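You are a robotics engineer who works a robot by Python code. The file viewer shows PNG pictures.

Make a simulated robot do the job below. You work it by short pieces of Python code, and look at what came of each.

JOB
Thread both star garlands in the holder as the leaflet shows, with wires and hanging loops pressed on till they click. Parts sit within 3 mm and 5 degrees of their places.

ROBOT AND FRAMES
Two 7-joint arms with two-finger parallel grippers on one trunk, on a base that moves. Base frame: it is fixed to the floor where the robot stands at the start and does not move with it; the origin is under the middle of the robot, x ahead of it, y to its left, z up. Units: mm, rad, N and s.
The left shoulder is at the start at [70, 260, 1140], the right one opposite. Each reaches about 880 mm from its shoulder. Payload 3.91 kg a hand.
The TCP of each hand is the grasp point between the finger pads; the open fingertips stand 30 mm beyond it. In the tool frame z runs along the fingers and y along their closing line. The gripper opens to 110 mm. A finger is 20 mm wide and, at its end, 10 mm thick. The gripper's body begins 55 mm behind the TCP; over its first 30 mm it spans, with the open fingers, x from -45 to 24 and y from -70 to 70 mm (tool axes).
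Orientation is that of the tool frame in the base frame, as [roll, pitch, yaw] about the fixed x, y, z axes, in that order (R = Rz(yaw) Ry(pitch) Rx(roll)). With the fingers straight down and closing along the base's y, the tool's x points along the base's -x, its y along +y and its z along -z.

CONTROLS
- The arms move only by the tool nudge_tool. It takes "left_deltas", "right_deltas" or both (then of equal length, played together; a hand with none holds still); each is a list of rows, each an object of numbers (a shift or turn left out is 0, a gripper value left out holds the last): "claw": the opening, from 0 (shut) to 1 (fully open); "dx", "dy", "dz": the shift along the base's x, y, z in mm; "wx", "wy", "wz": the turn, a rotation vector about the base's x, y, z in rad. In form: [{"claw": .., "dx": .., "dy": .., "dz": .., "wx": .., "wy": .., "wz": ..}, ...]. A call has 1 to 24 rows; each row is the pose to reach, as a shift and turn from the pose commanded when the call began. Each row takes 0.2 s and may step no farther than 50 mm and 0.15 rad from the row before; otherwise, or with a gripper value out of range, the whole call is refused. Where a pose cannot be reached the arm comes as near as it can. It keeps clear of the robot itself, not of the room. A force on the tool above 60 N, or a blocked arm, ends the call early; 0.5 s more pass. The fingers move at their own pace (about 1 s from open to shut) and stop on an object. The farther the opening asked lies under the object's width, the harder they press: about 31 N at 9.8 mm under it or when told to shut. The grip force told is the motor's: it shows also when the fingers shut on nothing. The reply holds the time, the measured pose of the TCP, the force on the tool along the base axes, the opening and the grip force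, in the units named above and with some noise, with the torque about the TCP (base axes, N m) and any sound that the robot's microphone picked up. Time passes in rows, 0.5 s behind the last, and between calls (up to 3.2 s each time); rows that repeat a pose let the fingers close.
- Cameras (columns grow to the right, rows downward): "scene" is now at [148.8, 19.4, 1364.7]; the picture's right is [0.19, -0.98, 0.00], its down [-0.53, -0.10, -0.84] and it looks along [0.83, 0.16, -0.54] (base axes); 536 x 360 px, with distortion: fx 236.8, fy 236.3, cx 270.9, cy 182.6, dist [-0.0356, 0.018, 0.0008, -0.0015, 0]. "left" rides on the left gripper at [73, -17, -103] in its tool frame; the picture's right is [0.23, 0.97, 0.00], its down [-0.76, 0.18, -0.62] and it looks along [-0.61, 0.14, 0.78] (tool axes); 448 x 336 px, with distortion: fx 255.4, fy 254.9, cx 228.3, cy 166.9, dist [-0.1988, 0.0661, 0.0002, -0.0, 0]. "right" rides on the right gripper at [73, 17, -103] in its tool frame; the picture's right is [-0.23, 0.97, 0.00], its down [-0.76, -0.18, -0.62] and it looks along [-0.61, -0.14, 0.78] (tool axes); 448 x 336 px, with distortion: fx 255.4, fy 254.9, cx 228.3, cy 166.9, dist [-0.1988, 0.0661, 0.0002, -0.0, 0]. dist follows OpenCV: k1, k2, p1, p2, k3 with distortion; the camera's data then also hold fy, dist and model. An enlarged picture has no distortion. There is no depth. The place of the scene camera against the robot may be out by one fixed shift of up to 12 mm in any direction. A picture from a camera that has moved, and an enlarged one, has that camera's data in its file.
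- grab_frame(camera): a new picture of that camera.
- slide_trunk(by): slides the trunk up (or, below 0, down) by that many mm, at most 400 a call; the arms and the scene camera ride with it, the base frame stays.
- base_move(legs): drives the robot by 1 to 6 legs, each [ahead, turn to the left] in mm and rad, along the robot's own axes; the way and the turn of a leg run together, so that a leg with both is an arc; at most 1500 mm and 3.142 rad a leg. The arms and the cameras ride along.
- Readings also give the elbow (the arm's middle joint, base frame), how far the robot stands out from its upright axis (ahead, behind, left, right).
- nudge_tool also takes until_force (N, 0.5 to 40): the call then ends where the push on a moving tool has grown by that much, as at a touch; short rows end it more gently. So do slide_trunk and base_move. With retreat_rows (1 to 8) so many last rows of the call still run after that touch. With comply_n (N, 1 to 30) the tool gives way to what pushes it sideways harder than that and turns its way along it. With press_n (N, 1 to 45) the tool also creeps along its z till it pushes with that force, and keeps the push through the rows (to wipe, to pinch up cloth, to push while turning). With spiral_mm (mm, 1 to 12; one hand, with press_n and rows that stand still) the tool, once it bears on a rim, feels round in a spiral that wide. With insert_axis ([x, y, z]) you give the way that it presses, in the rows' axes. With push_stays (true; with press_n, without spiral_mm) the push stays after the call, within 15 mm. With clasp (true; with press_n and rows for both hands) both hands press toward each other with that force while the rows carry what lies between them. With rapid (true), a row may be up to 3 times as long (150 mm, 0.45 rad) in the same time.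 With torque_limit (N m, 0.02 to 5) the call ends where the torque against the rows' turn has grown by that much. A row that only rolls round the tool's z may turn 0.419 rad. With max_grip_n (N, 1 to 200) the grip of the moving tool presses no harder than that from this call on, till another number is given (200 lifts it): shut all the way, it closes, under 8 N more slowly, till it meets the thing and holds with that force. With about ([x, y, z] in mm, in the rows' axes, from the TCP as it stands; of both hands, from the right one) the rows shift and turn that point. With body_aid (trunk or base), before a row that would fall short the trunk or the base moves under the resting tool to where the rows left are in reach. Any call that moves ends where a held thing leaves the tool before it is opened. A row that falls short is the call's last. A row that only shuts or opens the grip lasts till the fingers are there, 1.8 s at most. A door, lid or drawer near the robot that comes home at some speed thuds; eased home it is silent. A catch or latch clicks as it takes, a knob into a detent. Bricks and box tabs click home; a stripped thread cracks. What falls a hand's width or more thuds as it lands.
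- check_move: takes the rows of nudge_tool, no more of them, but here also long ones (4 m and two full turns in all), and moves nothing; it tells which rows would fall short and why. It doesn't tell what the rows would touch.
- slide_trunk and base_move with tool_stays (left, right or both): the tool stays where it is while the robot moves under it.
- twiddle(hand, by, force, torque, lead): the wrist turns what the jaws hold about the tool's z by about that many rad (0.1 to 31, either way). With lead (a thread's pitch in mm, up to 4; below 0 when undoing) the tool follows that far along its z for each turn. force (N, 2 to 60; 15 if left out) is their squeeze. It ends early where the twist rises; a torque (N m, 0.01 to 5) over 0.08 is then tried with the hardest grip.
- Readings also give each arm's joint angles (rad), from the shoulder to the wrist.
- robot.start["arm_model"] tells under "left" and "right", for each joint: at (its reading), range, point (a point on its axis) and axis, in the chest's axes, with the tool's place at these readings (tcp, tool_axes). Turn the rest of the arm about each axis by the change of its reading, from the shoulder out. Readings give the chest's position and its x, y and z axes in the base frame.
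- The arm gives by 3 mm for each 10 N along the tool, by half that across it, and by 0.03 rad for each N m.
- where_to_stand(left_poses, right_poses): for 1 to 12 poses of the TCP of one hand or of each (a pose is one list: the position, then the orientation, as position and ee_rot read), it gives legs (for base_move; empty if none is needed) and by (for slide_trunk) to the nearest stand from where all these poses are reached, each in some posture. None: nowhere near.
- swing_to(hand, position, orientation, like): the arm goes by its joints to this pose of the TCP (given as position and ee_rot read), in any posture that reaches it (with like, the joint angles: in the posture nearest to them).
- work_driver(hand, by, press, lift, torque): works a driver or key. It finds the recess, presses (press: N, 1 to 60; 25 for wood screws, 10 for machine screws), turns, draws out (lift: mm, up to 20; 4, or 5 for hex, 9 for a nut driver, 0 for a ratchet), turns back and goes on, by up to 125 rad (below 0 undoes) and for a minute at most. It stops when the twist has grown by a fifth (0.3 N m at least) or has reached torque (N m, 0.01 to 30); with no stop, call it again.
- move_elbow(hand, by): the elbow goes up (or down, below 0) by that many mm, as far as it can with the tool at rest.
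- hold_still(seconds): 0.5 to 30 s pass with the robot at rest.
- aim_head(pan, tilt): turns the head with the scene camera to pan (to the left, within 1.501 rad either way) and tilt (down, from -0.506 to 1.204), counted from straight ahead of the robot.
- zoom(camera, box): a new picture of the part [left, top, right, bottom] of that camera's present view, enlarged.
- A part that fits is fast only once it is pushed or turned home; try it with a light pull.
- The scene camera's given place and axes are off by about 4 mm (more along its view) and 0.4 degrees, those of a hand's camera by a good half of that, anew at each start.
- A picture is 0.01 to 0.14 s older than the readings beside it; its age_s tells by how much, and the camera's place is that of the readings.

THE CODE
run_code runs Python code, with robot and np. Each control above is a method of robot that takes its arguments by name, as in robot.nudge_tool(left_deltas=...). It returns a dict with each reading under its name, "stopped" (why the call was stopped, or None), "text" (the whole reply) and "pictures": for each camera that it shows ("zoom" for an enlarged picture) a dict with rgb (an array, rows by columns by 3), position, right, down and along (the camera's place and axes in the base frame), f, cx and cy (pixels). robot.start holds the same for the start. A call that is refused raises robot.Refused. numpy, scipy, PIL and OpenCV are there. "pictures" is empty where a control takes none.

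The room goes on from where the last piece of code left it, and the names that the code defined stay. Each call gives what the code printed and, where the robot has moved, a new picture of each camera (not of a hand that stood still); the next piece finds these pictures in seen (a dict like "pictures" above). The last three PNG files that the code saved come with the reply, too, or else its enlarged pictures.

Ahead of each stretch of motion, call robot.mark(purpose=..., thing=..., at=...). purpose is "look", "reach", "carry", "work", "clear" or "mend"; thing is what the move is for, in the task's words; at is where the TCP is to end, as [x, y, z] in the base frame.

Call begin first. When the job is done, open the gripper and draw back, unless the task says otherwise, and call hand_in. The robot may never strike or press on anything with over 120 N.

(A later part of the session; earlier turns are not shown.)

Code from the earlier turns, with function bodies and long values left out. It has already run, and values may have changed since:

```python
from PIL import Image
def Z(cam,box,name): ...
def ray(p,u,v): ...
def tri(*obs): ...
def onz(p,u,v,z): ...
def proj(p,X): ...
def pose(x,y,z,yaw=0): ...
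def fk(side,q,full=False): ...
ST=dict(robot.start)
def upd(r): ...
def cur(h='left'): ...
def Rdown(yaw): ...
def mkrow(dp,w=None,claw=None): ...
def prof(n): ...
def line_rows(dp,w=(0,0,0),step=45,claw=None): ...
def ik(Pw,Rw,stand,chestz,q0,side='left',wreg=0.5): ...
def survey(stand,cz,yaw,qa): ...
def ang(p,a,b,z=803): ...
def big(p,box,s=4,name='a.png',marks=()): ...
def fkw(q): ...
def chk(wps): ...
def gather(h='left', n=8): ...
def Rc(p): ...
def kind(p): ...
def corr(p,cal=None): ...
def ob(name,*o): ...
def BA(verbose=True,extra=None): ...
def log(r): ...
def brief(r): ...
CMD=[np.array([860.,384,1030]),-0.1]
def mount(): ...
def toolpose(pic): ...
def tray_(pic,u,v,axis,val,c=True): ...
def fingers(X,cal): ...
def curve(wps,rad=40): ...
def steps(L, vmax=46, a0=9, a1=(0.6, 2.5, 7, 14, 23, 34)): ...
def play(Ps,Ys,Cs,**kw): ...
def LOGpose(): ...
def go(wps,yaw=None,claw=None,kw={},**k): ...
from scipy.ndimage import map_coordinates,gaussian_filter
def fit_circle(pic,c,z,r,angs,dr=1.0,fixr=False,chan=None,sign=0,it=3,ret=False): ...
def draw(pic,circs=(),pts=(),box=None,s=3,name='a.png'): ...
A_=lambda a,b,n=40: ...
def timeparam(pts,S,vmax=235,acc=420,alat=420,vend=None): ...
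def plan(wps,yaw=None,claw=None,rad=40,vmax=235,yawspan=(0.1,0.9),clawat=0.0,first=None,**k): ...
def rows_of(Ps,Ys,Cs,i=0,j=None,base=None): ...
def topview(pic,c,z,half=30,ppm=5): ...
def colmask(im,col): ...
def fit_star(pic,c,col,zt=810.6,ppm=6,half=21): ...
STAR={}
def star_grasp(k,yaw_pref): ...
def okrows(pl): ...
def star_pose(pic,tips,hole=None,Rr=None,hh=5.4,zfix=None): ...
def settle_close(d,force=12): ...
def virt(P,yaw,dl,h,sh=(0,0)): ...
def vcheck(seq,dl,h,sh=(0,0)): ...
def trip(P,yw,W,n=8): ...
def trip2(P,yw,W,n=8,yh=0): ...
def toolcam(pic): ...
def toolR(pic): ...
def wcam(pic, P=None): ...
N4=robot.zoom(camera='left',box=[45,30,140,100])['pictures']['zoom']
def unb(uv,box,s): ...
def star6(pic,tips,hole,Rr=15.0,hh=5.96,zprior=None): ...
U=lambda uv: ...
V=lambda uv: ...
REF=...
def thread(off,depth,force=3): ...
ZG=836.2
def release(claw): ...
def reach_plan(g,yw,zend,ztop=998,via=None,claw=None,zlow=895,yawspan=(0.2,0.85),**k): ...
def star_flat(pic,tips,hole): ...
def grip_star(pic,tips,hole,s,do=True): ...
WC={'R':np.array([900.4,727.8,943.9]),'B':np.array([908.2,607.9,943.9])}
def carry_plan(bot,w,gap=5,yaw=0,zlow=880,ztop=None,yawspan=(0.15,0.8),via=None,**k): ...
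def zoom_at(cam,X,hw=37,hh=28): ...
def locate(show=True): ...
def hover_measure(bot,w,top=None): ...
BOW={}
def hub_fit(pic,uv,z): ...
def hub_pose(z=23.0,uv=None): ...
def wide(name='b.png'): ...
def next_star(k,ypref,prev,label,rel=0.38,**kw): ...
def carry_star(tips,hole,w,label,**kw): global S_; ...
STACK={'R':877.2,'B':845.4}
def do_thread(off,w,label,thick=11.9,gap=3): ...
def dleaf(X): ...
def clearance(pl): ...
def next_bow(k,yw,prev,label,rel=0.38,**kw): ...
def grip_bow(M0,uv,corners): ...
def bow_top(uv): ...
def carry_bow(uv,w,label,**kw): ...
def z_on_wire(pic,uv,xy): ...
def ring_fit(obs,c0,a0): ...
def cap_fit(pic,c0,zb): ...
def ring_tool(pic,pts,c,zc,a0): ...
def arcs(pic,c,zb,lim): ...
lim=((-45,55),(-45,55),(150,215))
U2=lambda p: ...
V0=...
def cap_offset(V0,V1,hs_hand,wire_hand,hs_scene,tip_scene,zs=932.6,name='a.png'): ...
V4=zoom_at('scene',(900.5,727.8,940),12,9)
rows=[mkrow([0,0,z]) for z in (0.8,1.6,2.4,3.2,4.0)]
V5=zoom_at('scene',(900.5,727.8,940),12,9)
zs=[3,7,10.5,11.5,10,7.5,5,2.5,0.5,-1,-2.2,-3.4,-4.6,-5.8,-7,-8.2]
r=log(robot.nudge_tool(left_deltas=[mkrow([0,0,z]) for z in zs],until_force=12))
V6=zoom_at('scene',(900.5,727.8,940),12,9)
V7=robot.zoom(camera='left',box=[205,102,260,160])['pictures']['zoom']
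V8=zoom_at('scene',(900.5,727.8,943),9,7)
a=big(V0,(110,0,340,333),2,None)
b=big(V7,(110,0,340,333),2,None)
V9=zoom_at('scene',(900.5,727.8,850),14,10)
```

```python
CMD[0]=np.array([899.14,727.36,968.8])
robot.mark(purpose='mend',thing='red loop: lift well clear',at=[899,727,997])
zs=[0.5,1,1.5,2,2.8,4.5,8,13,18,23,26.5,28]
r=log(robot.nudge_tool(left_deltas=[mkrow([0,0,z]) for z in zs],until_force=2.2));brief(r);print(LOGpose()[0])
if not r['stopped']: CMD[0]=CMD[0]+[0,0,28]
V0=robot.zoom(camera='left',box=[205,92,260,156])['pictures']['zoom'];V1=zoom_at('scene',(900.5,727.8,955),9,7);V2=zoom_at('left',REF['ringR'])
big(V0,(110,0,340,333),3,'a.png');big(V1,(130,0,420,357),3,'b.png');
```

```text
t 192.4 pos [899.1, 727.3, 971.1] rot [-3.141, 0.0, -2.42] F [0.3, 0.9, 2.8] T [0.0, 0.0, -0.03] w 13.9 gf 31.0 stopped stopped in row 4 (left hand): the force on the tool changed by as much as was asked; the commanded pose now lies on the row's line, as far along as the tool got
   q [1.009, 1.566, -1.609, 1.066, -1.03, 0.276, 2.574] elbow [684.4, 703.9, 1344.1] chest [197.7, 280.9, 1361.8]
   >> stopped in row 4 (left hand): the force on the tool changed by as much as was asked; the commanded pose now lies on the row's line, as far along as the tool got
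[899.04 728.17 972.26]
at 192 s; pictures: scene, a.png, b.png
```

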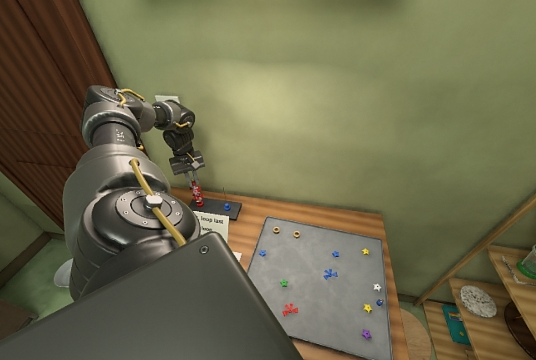

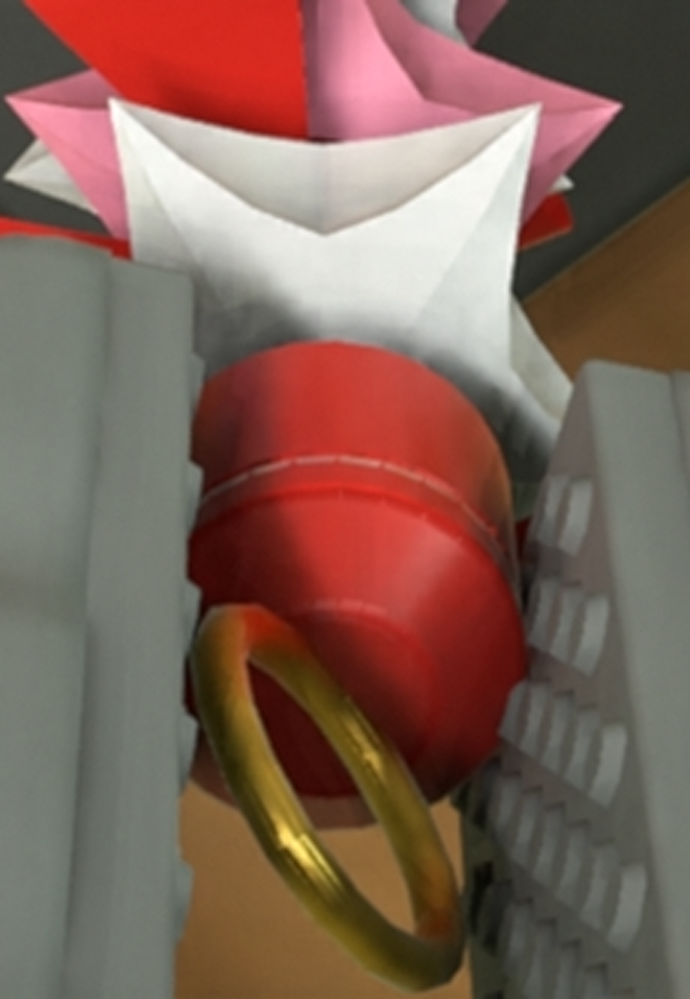

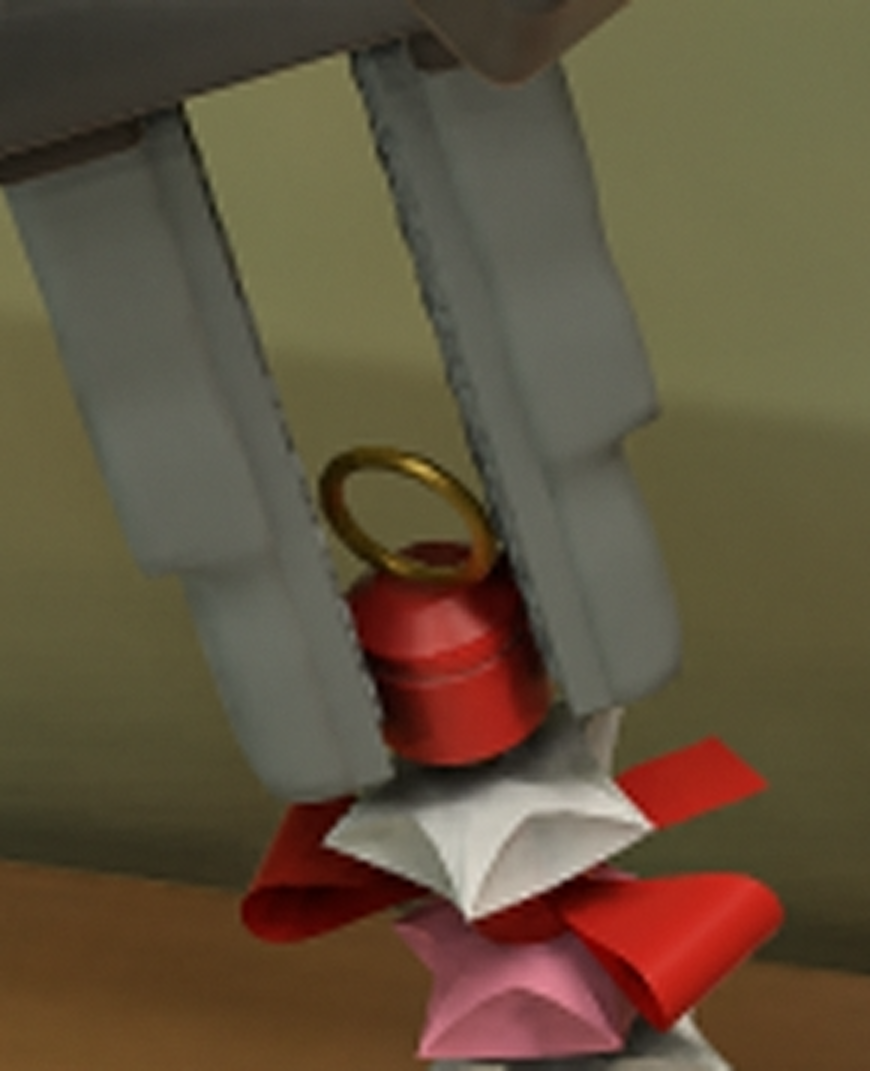

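```python
CMD[0]=np.array([899.14,727.36,970.4])
zs=[2,6,12,18,22.5,24.5,25]
r=log(robot.nudge_tool(left_deltas=[mkrow([0,0,z]) for z in zs]));brief(r);print(LOGpose()[0])
if not r['stopped']: CMD[0]=CMD[0]+[0,0,25]
V0=robot.zoom(camera='left',box=[205,92,260,156])['pictures']['zoom'];V1=zoom_at('scene',(900.5,727.8,955),9,7);V2=zoom_at('left',REF['ringR'])
big(V0,(110,0,340,333),3,'a.png');big(V1,(130,0,420,357),3,'b.png');
```

```text
t 193.9 pos [897.9, 727.7, 996.6] rot [-3.14, -0.002, -2.421] F [0.0, -0.4, -0.5] T [0.01, 0.01, -0.01] w 13.9 gf 31.9 stopped None
   q [1.049, 1.6, -1.552, 1.093, -1.122, 0.239, 2.545] elbow [677.5, 710.6, 1353.4] chest [197.9, 281.0, 1361.8]
[897.69 726.82 995.73]
at 194 s; pictures: scene, left, a.png, b.png
```

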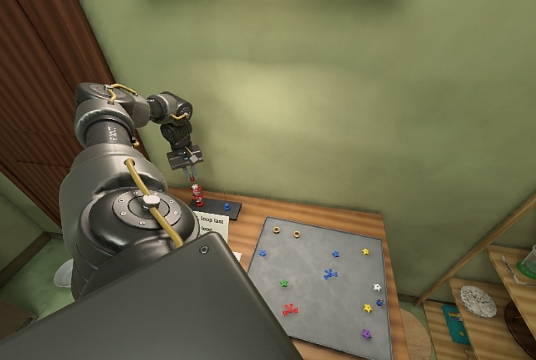

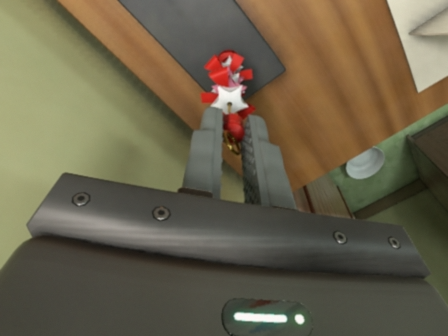

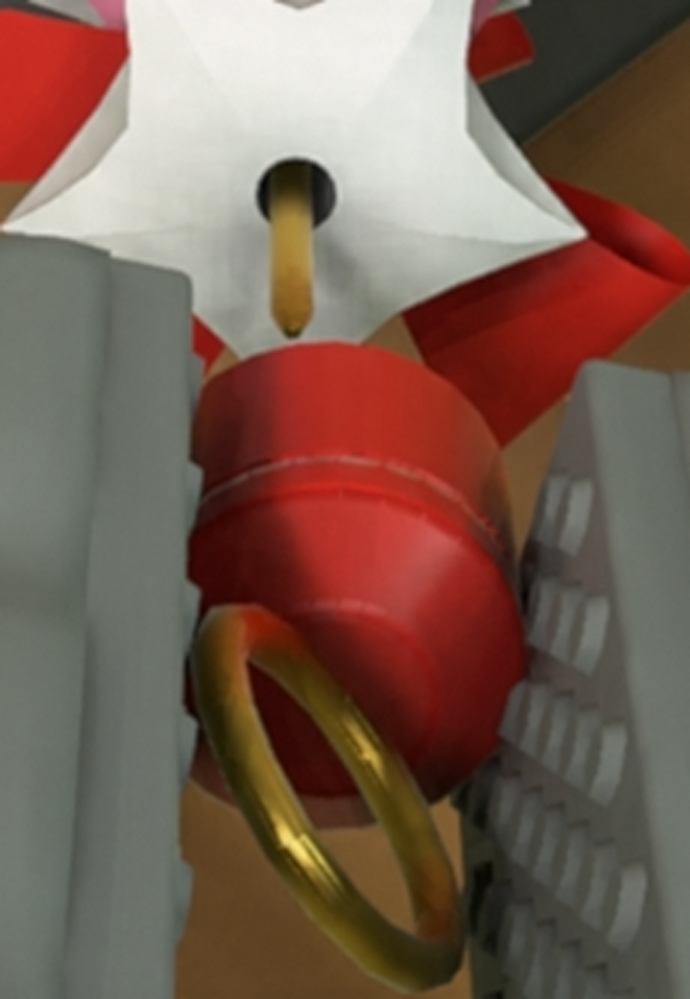

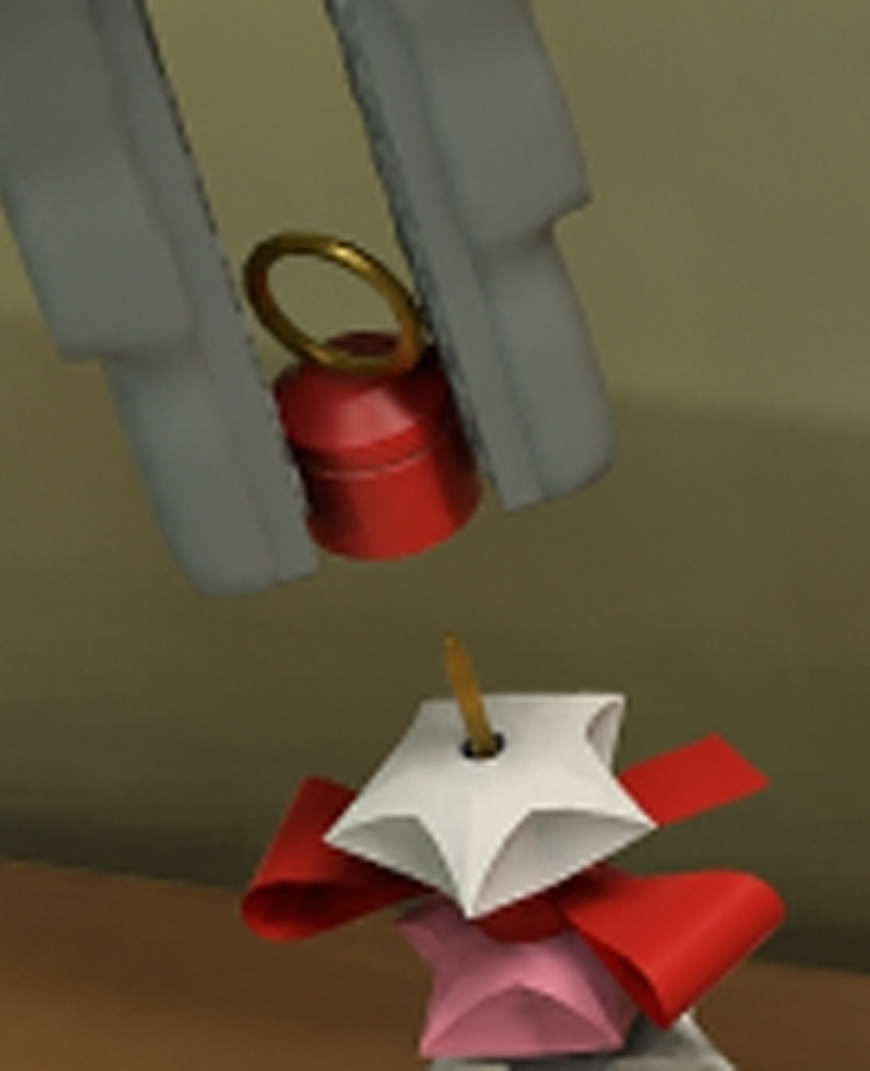

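```python
wc=wcam(V0);P=np.array(ST['left_position']);R=toolR(V0);zt=943.7+(P[2]-(CMD[0][2]-0.38))*0.7
tip=onz(wc,*U2((292,330)),zt);capb=np.array([-0.5,-0.2,33.45]);print('tip-cap now',tip-(P+R.apply(capb)),'star hole',onz(wc,*U2((296,193)),zt-11.7)-tip)
HSOFF=onz(wc,*U2((296,193)),zt-11.7)-tip
d=np.array([0,0,-13.5]);robot.mark(purpose='mend',thing='red loop: press home again',at=[899,727,970])
r=log(robot.nudge_tool(left_deltas=[mkrow(d*s) for s in (0.2,0.5,0.8,0.95,1)]));CMD[0]=CMD[0]+d;brief(r)
V0=robot.zoom(camera='left',box=[205,92,260,156])['pictures']['zoom'];V1=zoom_at('scene',(900.5,727.8,955),9,7);V2=zoom_at('left',REF['ringR'])
big(V0,(110,0,340,333),3,'a.png');big(V1,(130,0,420,357),3,'b.png');
X=REF['ringR'];cam=wcam(V2)['position'];az=np.degrees(np.arctan2(cam[1]-X[1],cam[0]-X[0]));P=np.array(ST['left_position']);R=toolR(V0)
rr=fit_circle(wcam(V2),X,829.6+(P[2]-CMD[0][2]+0.38)*0.7,12.9,A_(az-70,az+25,50),dr=1.5,fixr=True,it=5);print('ring',rr,'tip-cap by ring',REF['tipR']+rr[0]-X-(P+R.apply(capb)))
```

```text
tip-cap now [  1.64   0.27 -18.34] star hole [ -0.86  -0.73 -11.7 ]
t 195.2 pos [897.6, 728.0, 984.1] rot [3.141, -0.002, -2.421] F [0.1, -0.1, -0.9] T [0.01, 0.0, 0.01] w 13.9 gf 30.6 stopped None
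   q [1.021, 1.583, -1.576, 1.08, -1.072, 0.258, 2.56] elbow [683.5, 705.6, 1347.9] chest [198.0, 281.0, 1361.8]
ring (array([899.24, 727.74, 831.41]), 12.9, 0.03885827196923586) tip-cap by ring [ 1.57 -0.28 -5.14]
at 195 s; pictures: scene, left, a.png, b.png
```

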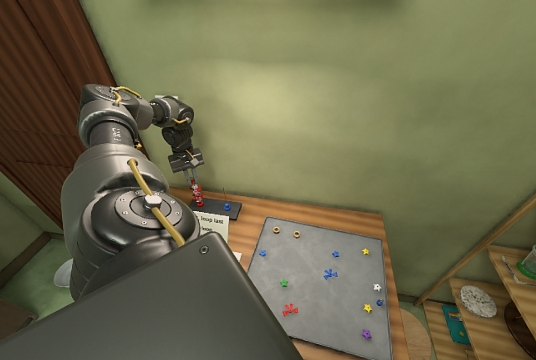

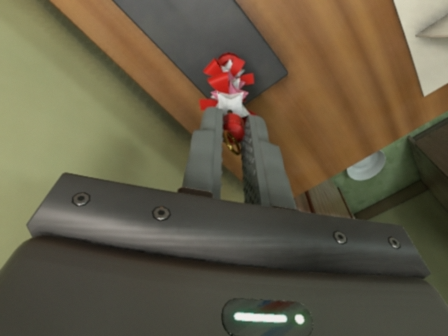

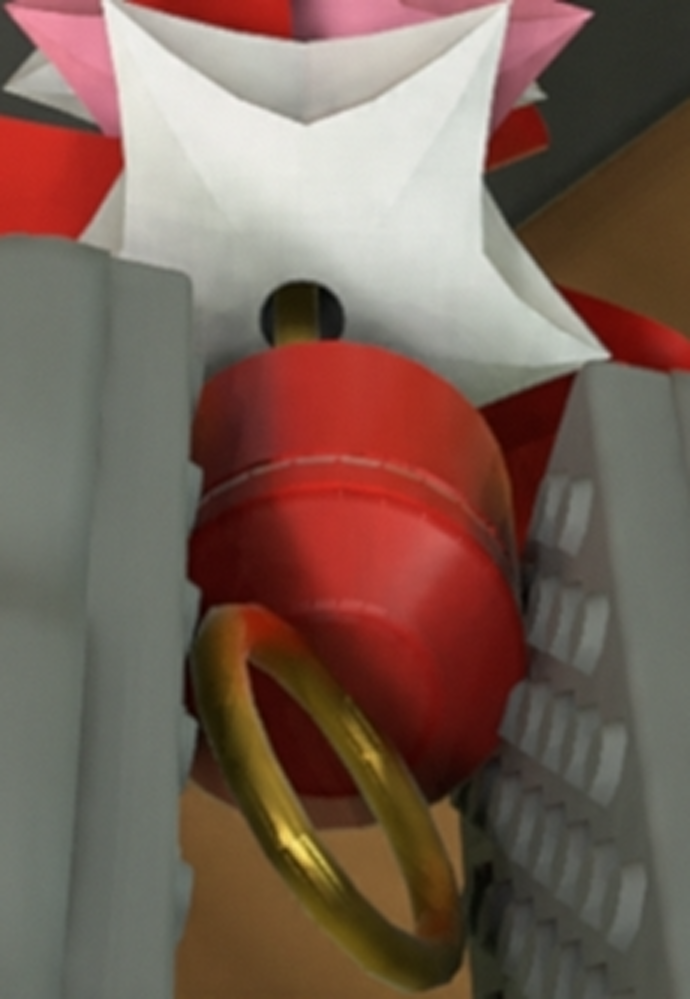

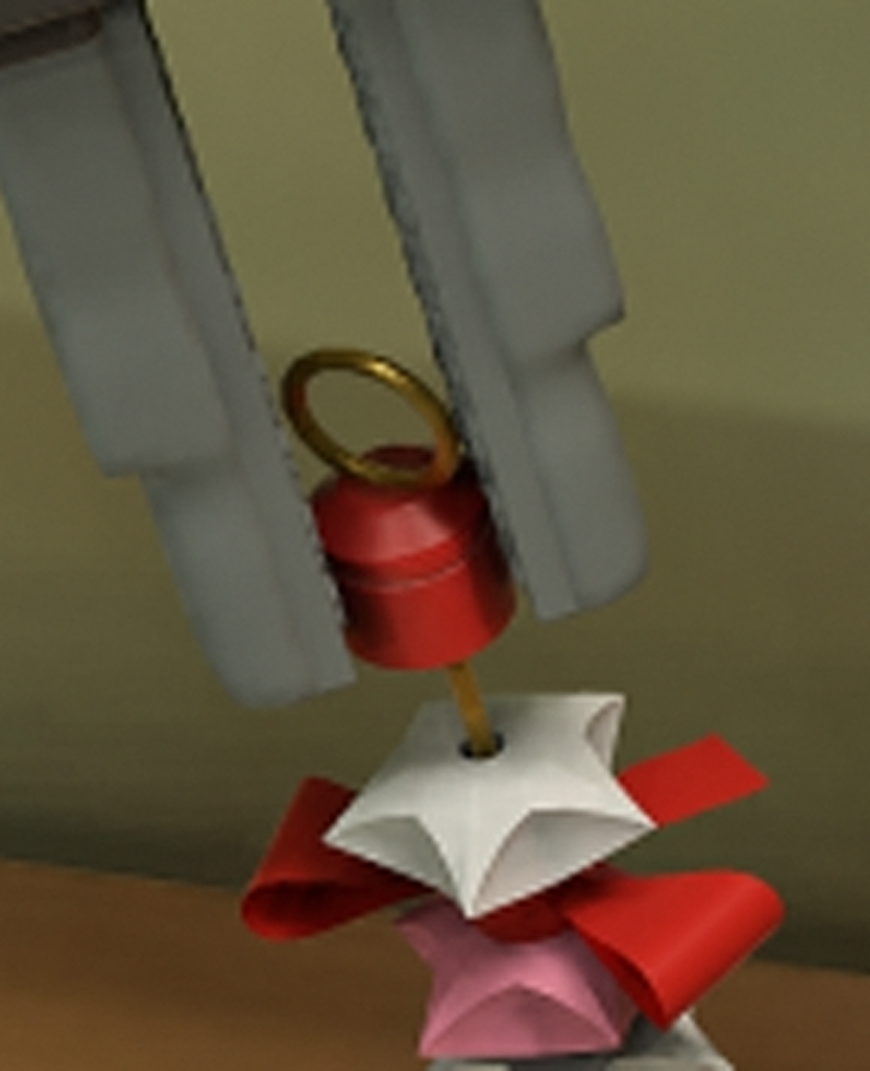

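```python
wc=wcam(V0);zt=943.7+(P[2]-(CMD[0][2]-0.38))*0.4
o2=onz(wc,*U2((302,319)),zt-11.7)-HSOFF-(P+R.apply(capb));print('by star hole',o2)
o1=np.array([1.57,-0.28,0]);d=(o1+o2)/2;d[2]=0;print(d)
zs=[0.3,1,2.2,3.5,5,6.5,8,9.5,11,12.2,13.4,14.6,15.8,17,18.2,19.4,20.6,21.8]
rows=[mkrow(d*min(1,(i+1)/2)+[0,0,-z]) for i,z in enumerate(zs)]
r=log(robot.nudge_tool(left_deltas=rows,until_force=9));brief(r);print(LOGpose()[0])
V6=zoom_at('scene',(900.5,727.8,940),12,9);Image.fromarray(np.hstack([V4['rgb'],V6['rgb']])).save('b.png')
```

```text
by star hole [ 1.64  0.5  -5.92]
[1.61 0.11 0.  ]
t 198.8 pos [900.0, 729.0, 970.5] rot [3.141, -0.002, -2.421] F [-0.2, -0.2, 2.2] T [-0.01, 0.03, 0.02] w 13.9 gf 30.8 stopped stopped in row 15 (left hand): the force on the tool changed by as much as was asked; the commanded pose now lies on the row's line, as far along as the tool got
   q [0.991, 1.557, -1.592, 1.051, -1.033, 0.281, 2.567] elbow [683.7, 700.7, 1337.7] chest [197.5, 280.9, 1361.8]
   >> heard: snap
   >> stopped in row 15 (left hand): the force on the tool changed by as much as was asked; the commanded pose now lies on the row's line, as far along as the tool got
[900.65 727.99 971.27]
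at 199 s; pictures: scene, left, b.png
```

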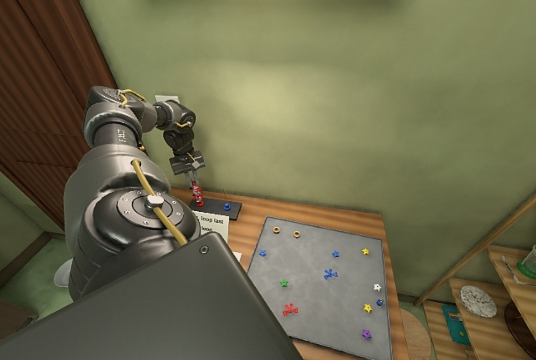

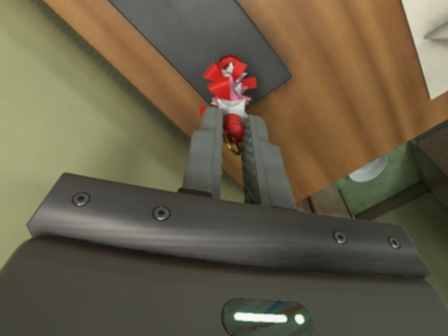

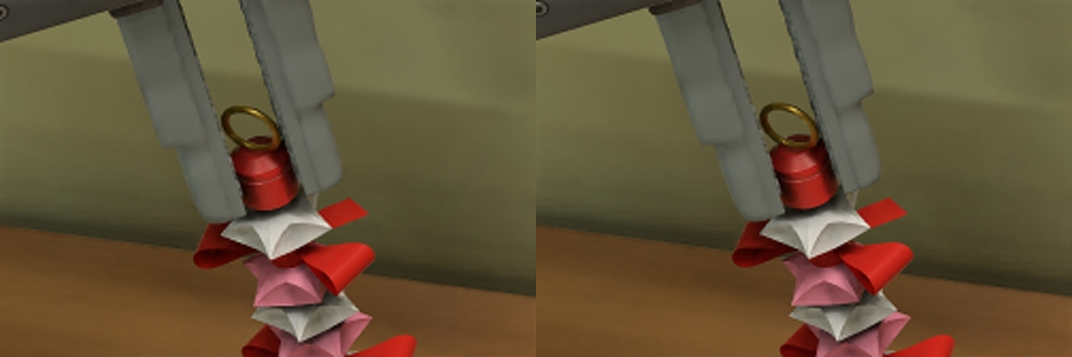

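```python
robot.mark(purpose='work',thing='red loop, light pull check',at=[900,728,971])
r=log(robot.nudge_tool(left_deltas=[mkrow([0,0,0.25*i]) for i in range(1,11)],until_force=3.3));brief(r);print(LOGpose()[0])
V7=zoom_at('scene',(900.5,727.8,940),12,9);Image.fromarray(np.hstack([V6['rgb'],V7['rgb']])).save('b.png')
```

```text
t 201.0 pos [900.5, 729.5, 970.7] rot [-3.141, -0.002, -2.418] F [-1.5, -0.9, -2.4] T [0.01, -0.01, -0.06] w 13.9 gf 30.8 stopped None
   q [0.991, 1.559, -1.59, 1.052, -1.033, 0.278, 2.567] elbow [688.6, 699.4, 1340.5] chest [198.1, 281.2, 1361.8]
[901.15 728.49 971.37]
at 201 s; pictures: scene, b.png
```

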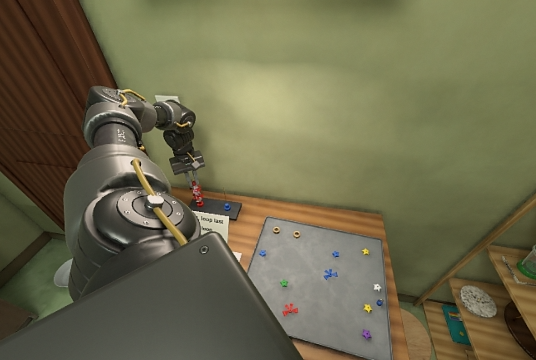

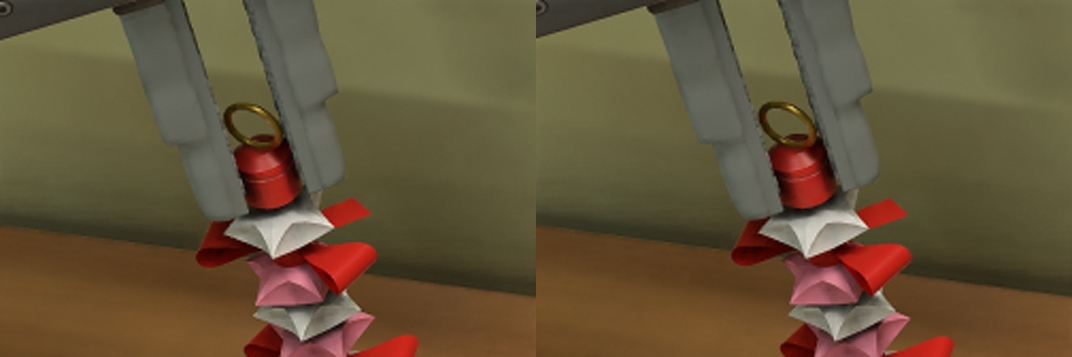

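```python
CMD[0]=np.array([900.6,728.3,972.0])
g,yw,s=star_grasp('blue1',-1.42);print(g,yw,s)
pl=reach_plan(g,yw,ZG+4,ztop=1012,via=[(888,560,1005),(835,410,930)],zlow=880,claw=0.38,yawspan=(0.12,0.9));print(len(pl[0]),clearance(pl));print(np.c_[pl[0],pl[1]].round(1))
if okrows(pl) and len(pl[0])<=24 and clearance(pl)[0]>20:
    robot.mark(purpose='clear',thing='red loop',at=[float(x) for x in CMD[0]])
    r=release(0.38);brief(r)
    p_=zoom_at('scene',(900,728,900),26,20);Image.fromarray(p_['rgb']).save('b.png')
    robot.mark(purpose='reach',thing='blue star 1 of the blue garland',at=[float(g[0]),float(g[1]),ZG])
    r=play(*pl);M0=Z('left',[190,90,280,158],'a.png')
```

```text
[747.79 409.71] -1.4188929801599355 -1
21 (np.float64(22.8), array([753., 410., 875.]), array([  80.,  -19., -113.,   30.]))
[[ 900.6  728.3  982.3    0.7]
 [ 900.3  724.  1002.8    0.7]
 [ 898.6  701.9 1010.7    0.7]
 [ 896.5  672.9 1009.7    0.6]
 [ 894.3  643.9 1008.5    0.4]
 [ 891.9  615.  1006.9    0.3]
 [ 888.   586.5 1002.9    0.2]
 [ 882.7  558.7  996.3    0. ]
 [ 876.1  531.7  987.7   -0.1]
 [ 868.4  505.7  977.2   -0.2]
 [ 859.9  480.6  965.3   -0.4]
 [ 850.6  456.1  952.7   -0.5]
 [ 837.7  434.1  938.7   -0.7]
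 [ 819.6  417.5  923.4   -0.8]
 [ 796.4  410.1  907.9   -1. ]
 [ 771.2  409.8  893.4   -1.1]
 [ 751.4  409.7  872.8   -1.2]
 [ 747.8  409.7  852.3   -1.3]
 [ 747.8  409.7  844.2   -1.4]
 [ 747.8  409.7  841.2   -1.4]
 [ 747.8  409.7  840.2   -1.4]]
t 201.8 pos [900.1, 729.2, 972.2] rot [3.142, 0.0, -2.421] F [0.0, -0.4, 0.1] T [0.01, 0.01, 0.01] w 41.7 gf 0.0 stopped None
   q [0.993, 1.56, -1.588, 1.054, -1.037, 0.276, 2.567] elbow [688.6, 699.4, 1340.5] chest [197.8, 280.9, 1361.9]
t 206.2 pos [747.9, 408.7, 840.2] rot [-3.141, 0.0, 1.718] F [0.1, 0.0, -0.7] T [0.03, -0.03, 0.03] w 41.7 gf 0.0 stopped None
   q [0.892, 1.164, -1.662, 1.808, -0.904, -0.403, 1.368] elbow [740.6, 600.3, 1246.2] chest [196.3, 279.7, 1359.7]
   rows 21 cmd [747.79 409.71 840.2 ] -1.419 tool [749.18 408.47 841.42] [-3.1399, 0.0006, 1.7201]
a.png (333, 448, 3) {'position': array([721.2, 477.7, 946.4]), 'right': array([ 0.93,  0.37, -0.  ]), 'down': array([ 0.29, -0.73,  0.62]), 'along': array([ 0.23, -0.58, -0.78]), 'f': 1209.4, 'cx': 190.9, 'cy': 374.9, 'age_s': 0.025}
at 206 s; pictures: scene, left, b.png, a.png
```

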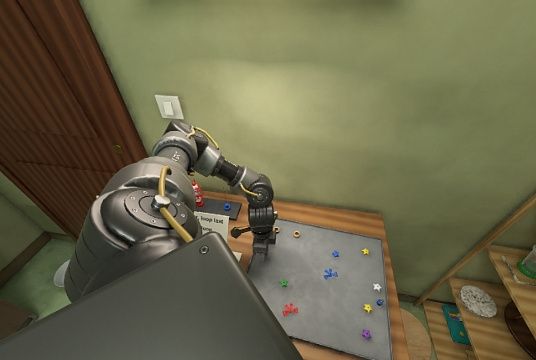

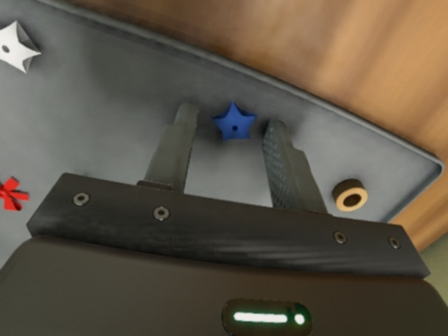

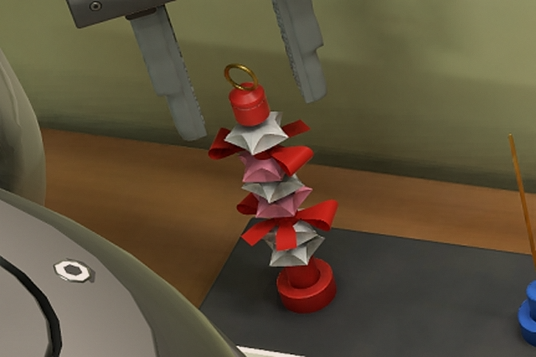

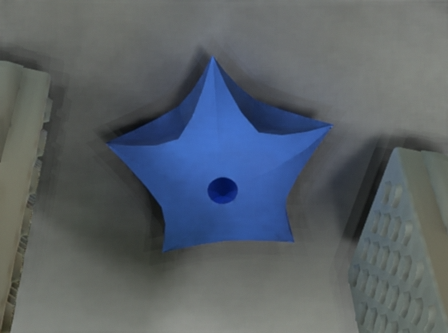

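```python
p_=zoom_at('scene',(900,728,900),26,20);Image.fromarray(p_['rgb']).save('b.png')
r=grip_star(M0,[(213,55),(334,125),(294,242),(162,252),(105,143)],(222.5,190),s)
M2=Z('left',[200,102,260,156],'a.png')
```

```text
star in tool [ 1.91  1.27 31.05] hh 5.85 turn off deg 0.2 err 0.37
shift [-0.43  1.86 -5.35]
t 208.3 pos [746.7, 410.7, 834.2] rot [-3.139, 0.0, 1.72] F [0.1, 0.4, -0.3] T [-0.02, 0.01, -0.01] w 25.1 gf 9.5 stopped None
   q [0.878, 1.161, -1.663, 1.794, -0.887, -0.401, 1.356] elbow [738.0, 599.8, 1244.1] chest [196.3, 279.9, 1359.7]
   tool [748.17 411.79 835.85]
a.png (333, 448, 3) {'position': array([720.2, 480.8, 941. ]), 'right': array([ 0.93,  0.37, -0.  ]), 'down': array([ 0.29, -0.73,  0.62]), 'along': array([ 0.23, -0.58, -0.78]), 'f': 1540.4, 'cx': 213.4, 'cy': 398.7, 'age_s': 0.025}
at 208 s; pictures: scene, left, b.png, a.png
```

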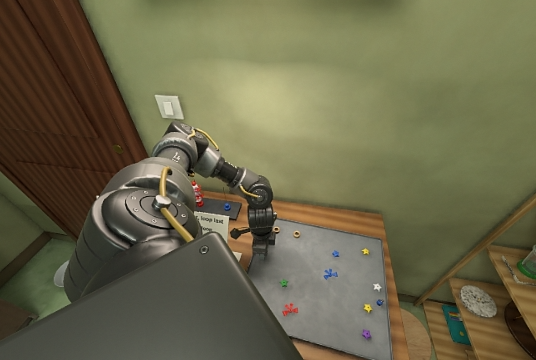

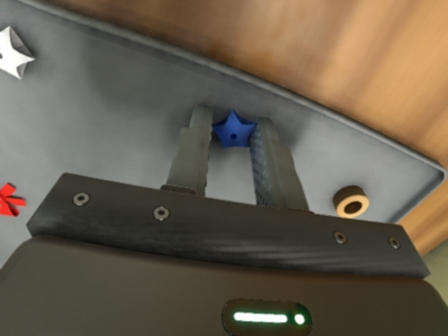

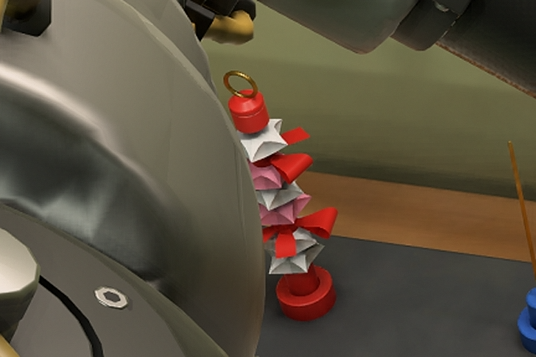

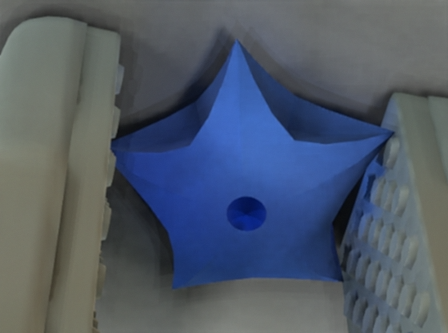

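```python
VB=[(835,405,925),(895,525,997)]
pl=carry_plan([0,1.2,31.5],'B',via=VB,zlow=868,yawspan=(0.12,0.85));print(clearance(pl),len(pl[0]))
WC['B'][:2]=[908.3,608.2]
off=carry_star([(237,39),(394,132),(345,281),(173,290)],(246.5,213.5),'B','blue star 1 onto the blue wire',via=VB,zlow=868,yawspan=(0.12,0.85))
Q0=Z('left',[195,45,270,125],'b.png');Q1=zoom_at('scene',(908.3,608,950),9,7);big(Q1,(130,0,420,357),3,'c.png');
```

```text
(np.float64(38.8), array([750., 411., 854.]), array([   0.,    0., -190.,   58.])) 15
{'c': array([-0.54,  1.39, 25.72]), 'tilt': array([-3.72, -0.21]), 'top': array([-0.52,  1.01, 19.77]), 'bot': array([-0.56,  1.78, 31.67]), 'err': np.float64(0.7096014194708005)}
15
t 211.8 pos [907.3, 605.8, 980.8] rot [-3.139, 0.003, -3.14] F [1.0, -0.3, -0.6] T [-0.04, -0.01, -0.01] w 25.1 gf 9.8 stopped None
   q [1.033, 1.494, -1.421, 1.325, -1.183, 0.056, 2.115] elbow [700.7, 682.3, 1335.2] chest [196.4, 279.8, 1359.7]
   rows 15 cmd [907.74 606.42 980.57] 0.0 tool [907.7  605.48 981.38] [-3.1373, 0.0011, -3.1375]
   rings n 41 50 shift [ 0.09 -1.24  0.49] [ 0.43 -1.22  0.49] unscaled [ 0.22 -0.98  0.  ] [ 0.57 -1.18  0.  ]
   tip minus hole [ 0.11 -0.48 -4.94]
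   hole now [-0.   -0.05  0.  ] 1.886
b.png (333, 448, 3) {'position': array([ 835.1,  588.1, 1086.4]), 'right': array([-0.23,  0.97, -0.  ]), 'down': array([0.76, 0.18, 0.62]), 'along': array([ 0.61,  0.14, -0.78]), 'f': 982.2, 'cx': 206.8, 'cy': 495.0, 'age_s': 0.025}
at 212 s; pictures: scene, left, a.png, b.png, c.png
```

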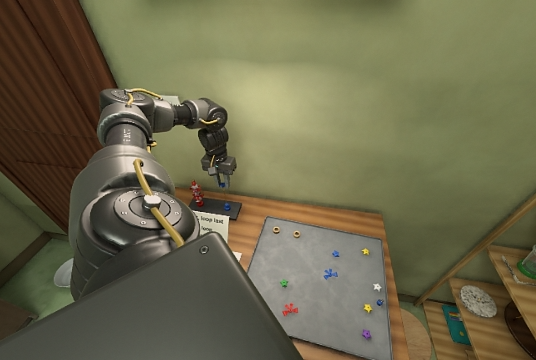

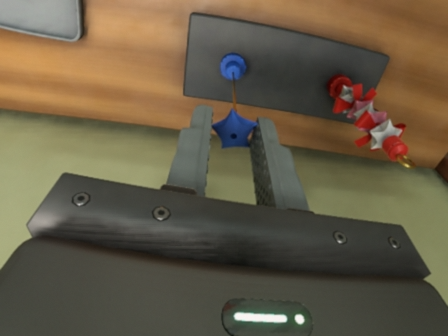

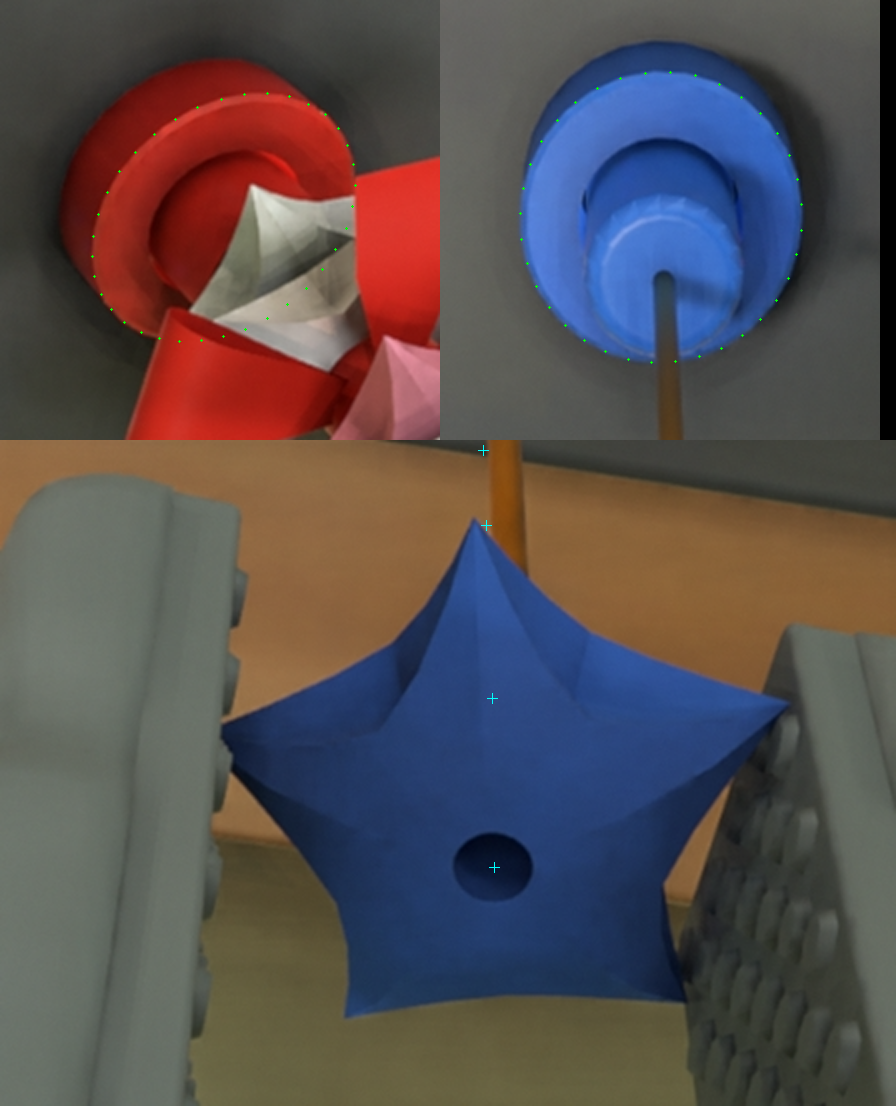

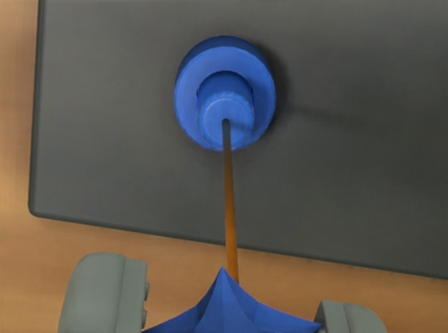

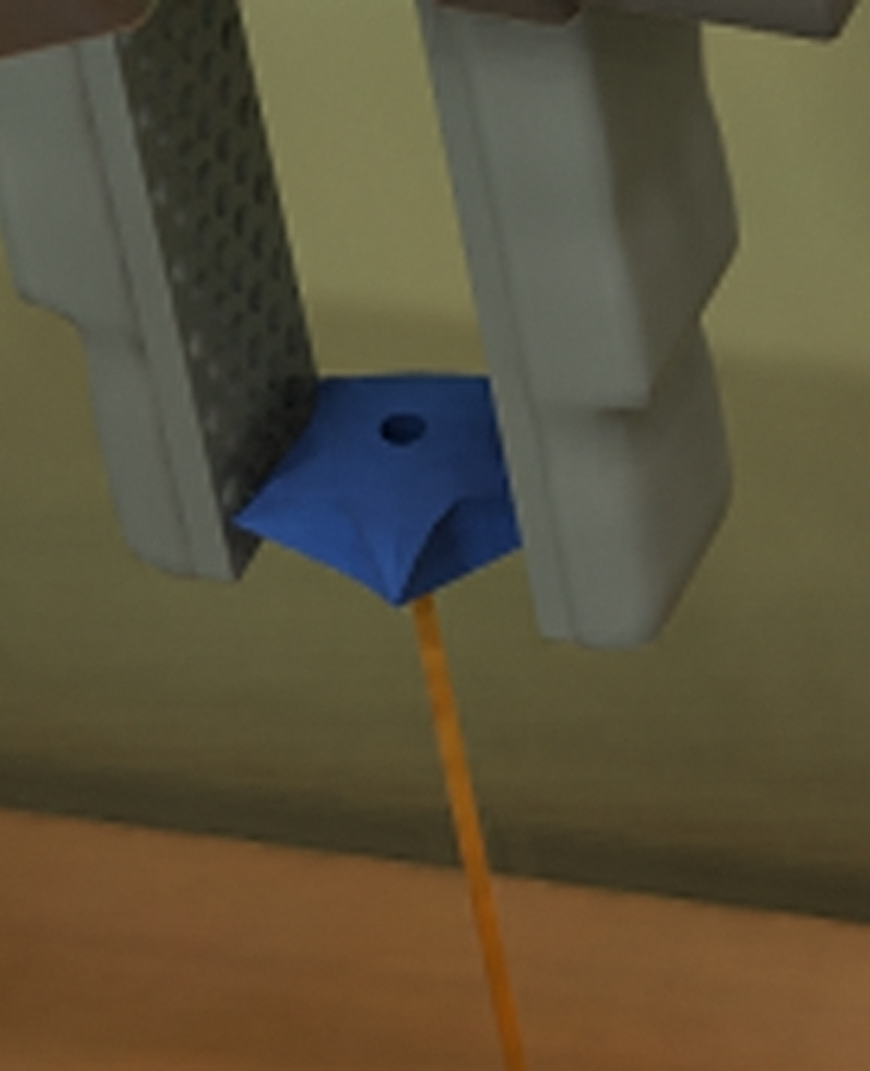

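```python
def wire_pts(pic,vs,u0,hw=14):
    im=gaussian_filter(pic['rgb'].astype(float),(1.5,0.6,0));out=[]
    for v in vs:
        u=int(round(u0(v)));row=im[v,u-hw:u+hw+1];g=np.linalg.norm(np.gradient(row,axis=0),axis=1)
        l=np.argmax(g[:hw]);r_=hw+1+np.argmax(g[hw+1:]);sub=lambda i:i+(0.5*(g[i-1]-g[i+1])/(g[i-1]-2*g[i]+g[i+1]) if 0<i<len(g)-1 else 0)
        out.append((u-hw+(sub(l)+sub(r_))/2,v,sub(r_)-sub(l)))
    return np.array(out)
sh,_=locate();ringnow=REF['ringB']+sh['B'];wc=wcam(Q0);P=np.array(ST['left_position']);R=toolR(Q0)
wp=wire_pts(Q0,[160,180,200,220,235,258,266],lambda v:226+(v-122)*0.047,9);print(wp)
def lateral(pic,uv,xy):
    o,d=ray(pic,*uv);n=np.cross(d,[0,0,1]);n/=np.linalg.norm(n);X=z_on_wire(pic,uv,xy);return n[:2].round(3),round(float((o[:2]-xy[:2])@n[:2]),2),round(X[2],1)
print('root',onz(wc,226,122,845.4+sh['B'][2])-ringnow)
for u,v,w_ in wp: print('hand',lateral(wc,(u,v),ringnow))
# scene: tie it to the hand view at the star's hole
Ht=P+R.apply(S_['top']);sc_=dict(corr(Q1));o,d=ray(sc_,*unb((403,429),(130,0),3));sc_['position']=Ht-d*((Ht-o)@d)
for uv in ((424,612),(456,775),(487,925),(515,1060)): print('scene',lateral(sc_,unb(uv,(130,0),3),ringnow))
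print('from the red hover',lateral(wcam(N4,[898.0,729.0,993.9]),unb((159,578),(0,0),2),REF['ringB']),lateral(wcam(N4,[898.0,729.0,993.9]),unb((622,274),(0,0),2),REF['ringB']))
print('hole bottom - ring',P+R.apply(S_['bot'])-ringnow,'top',Ht-ringnow)
```

```text
rings n 41 50 shift [ 0.09 -1.24  0.49] [ 0.43 -1.22  0.49] unscaled [ 0.22 -0.97  0.  ] [ 0.57 -1.18  0.  ]
[[227.57 160.     7.31]
 [228.31 180.     8.65]
 [229.14 200.     8.9 ]
 [229.58 220.     9.29]
 [230.24 235.    10.15]
 [231.9  258.    10.24]
 [232.21 266.    10.67]]
root [ 0.17  0.19 15.8 ]
hand (array([ 0.29, -0.96]), -0.08, np.float64(871.8))
hand (array([ 0.29, -0.96]), -0.04, np.float64(883.5))
hand (array([ 0.29, -0.96]), -0.02, np.float64(894.2))
hand (array([ 0.28, -0.96]), 0.08, np.float64(904.1))
hand (array([ 0.28, -0.96]), 0.08, np.float64(911.0))
hand (array([ 0.29, -0.96]), -0.02, np.float64(920.9))
hand (array([ 0.29, -0.96]), -0.01, np.float64(924.2))
scene (array([ 0.51, -0.86]), 0.1, np.float64(940.0))
scene (array([ 0.51, -0.86]), 0.03, np.float64(920.6))
scene (array([ 0.51, -0.86]), 0.09, np.float64(902.2))
scene (array([ 0.5 , -0.86]), 0.16, np.float64(885.2))
from the red hover (array([-0.77, -0.64]), 0.23, np.float64(945.1)) (array([-0.77, -0.64]), -0.01, np.float64(846.2))
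hole bottom - ring [  0.49  -0.6  119.03] top [  0.43  -1.32 130.93]
at 212 s; pictures: 561_zoom.png, 563_zoom.png
```

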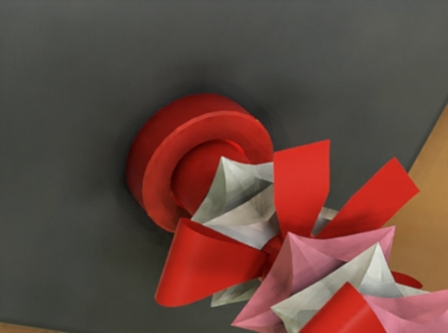

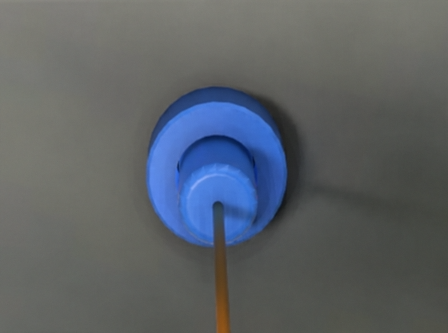

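```python
REF['tipB']=REF['ringB']+[0.15,0,115.0];WC['B'][:]=[908.1,608.9,944.9]
off=np.array([-0.3,0.85,-4.0])
def do_thread(off,w,label,thick=11.9,gap=3):
    depth=min(944.6-off[2]-STACK[w]-gap,81.5)
    robot.mark(purpose='work',thing=label,at=[float(CMD[0][0]+off[0]),float(CMD[0][1]+off[1]),float(CMD[0][2]-depth)])
    r=thread(off,depth)
    if not r['stopped']: STACK[w]+=thick
    Z('left',[180,85,285,175],'a.png');return r
STACK['B']=845.9
r=do_thread(off,'B','thread blue star 1 on the blue wire')
```

```text
t 216.3 pos [908.4, 607.0, 898.2] rot [-3.139, 0.001, -3.14] F [0.7, -0.4, 0.4] T [0.01, 0.01, -0.01] w 25.1 gf 9.9 stopped None
   q [0.913, 1.37, -1.56, 1.171, -0.93, 0.12, 2.117] elbow [718.9, 659.7, 1300.6] chest [197.1, 280.1, 1363.6]
   cmd [907.44 607.27 899.07]
a.png (333, 448, 3) {'position': array([ 835.8,  591.1, 1003.7]), 'right': array([-0.23,  0.97, -0.  ]), 'down': array([0.76, 0.18, 0.62]), 'along': array([ 0.61,  0.14, -0.78]), 'f': 915.6, 'cx': 208.1, 'cy': 303.2, 'age_s': 0.022}
at 216 s; pictures: scene, left, a.png
```

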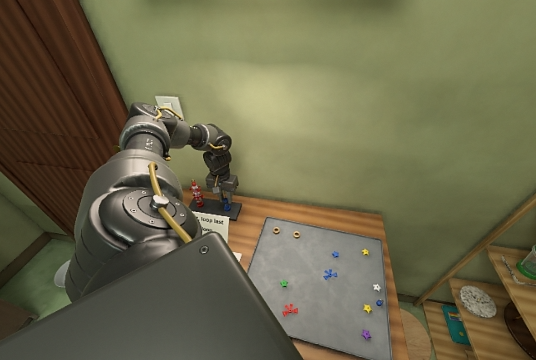

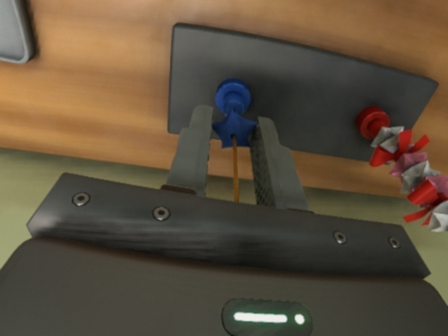

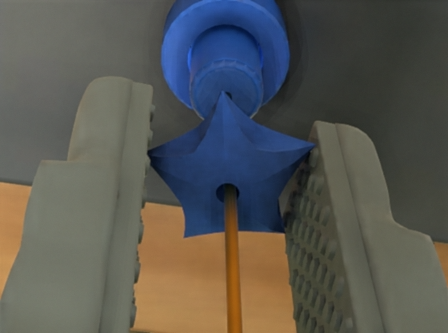

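```python
def viaB(k): 
    g=STAR[k][0] if k in STAR else BOW[k][0];return [(CMD[0][0]+(g[0]-CMD[0][0])*0.1,540,998)]
M0,s=next_star('yellow1',-0.8,'blue star 1','yellow star 2 of the blue garland',via=viaB('yellow1'))
```

```text
yellow1 [842.25  49.67] -0.798 -1
21
released 41.3 [0.0, 0.3, -0.4]
t 221.7 pos [842.2, 49.2, 840.4] rot [-3.14, 0.002, 2.345] F [0.0, -0.3, 1.2] T [0.01, -0.03, 0.01] w 41.3 gf 0.0 stopped None
   q [1.192, 0.012, -2.217, 0.29, -0.956, 0.45, 2.03] elbow [668.7, 195.3, 1206.6] chest [196.2, 279.1, 1363.0]
   rows 21 cmd [842.25  49.67 840.2 ] -0.798 tool [842.85  48.4  840.  ] [-3.1388, 0.0051, 2.3437]
a.png (333, 448, 3) {'position': array([779.5,  88.7, 944.7]), 'right': array([ 0.54,  0.84, -0.  ]), 'down': array([ 0.66, -0.42,  0.63]), 'along': array([ 0.53, -0.34, -0.78]), 'f': 1209.4, 'cx': 190.9, 'cy': 374.9, 'age_s': 0.035}
at 222 s; pictures: scene, left, b.png, a.png
```

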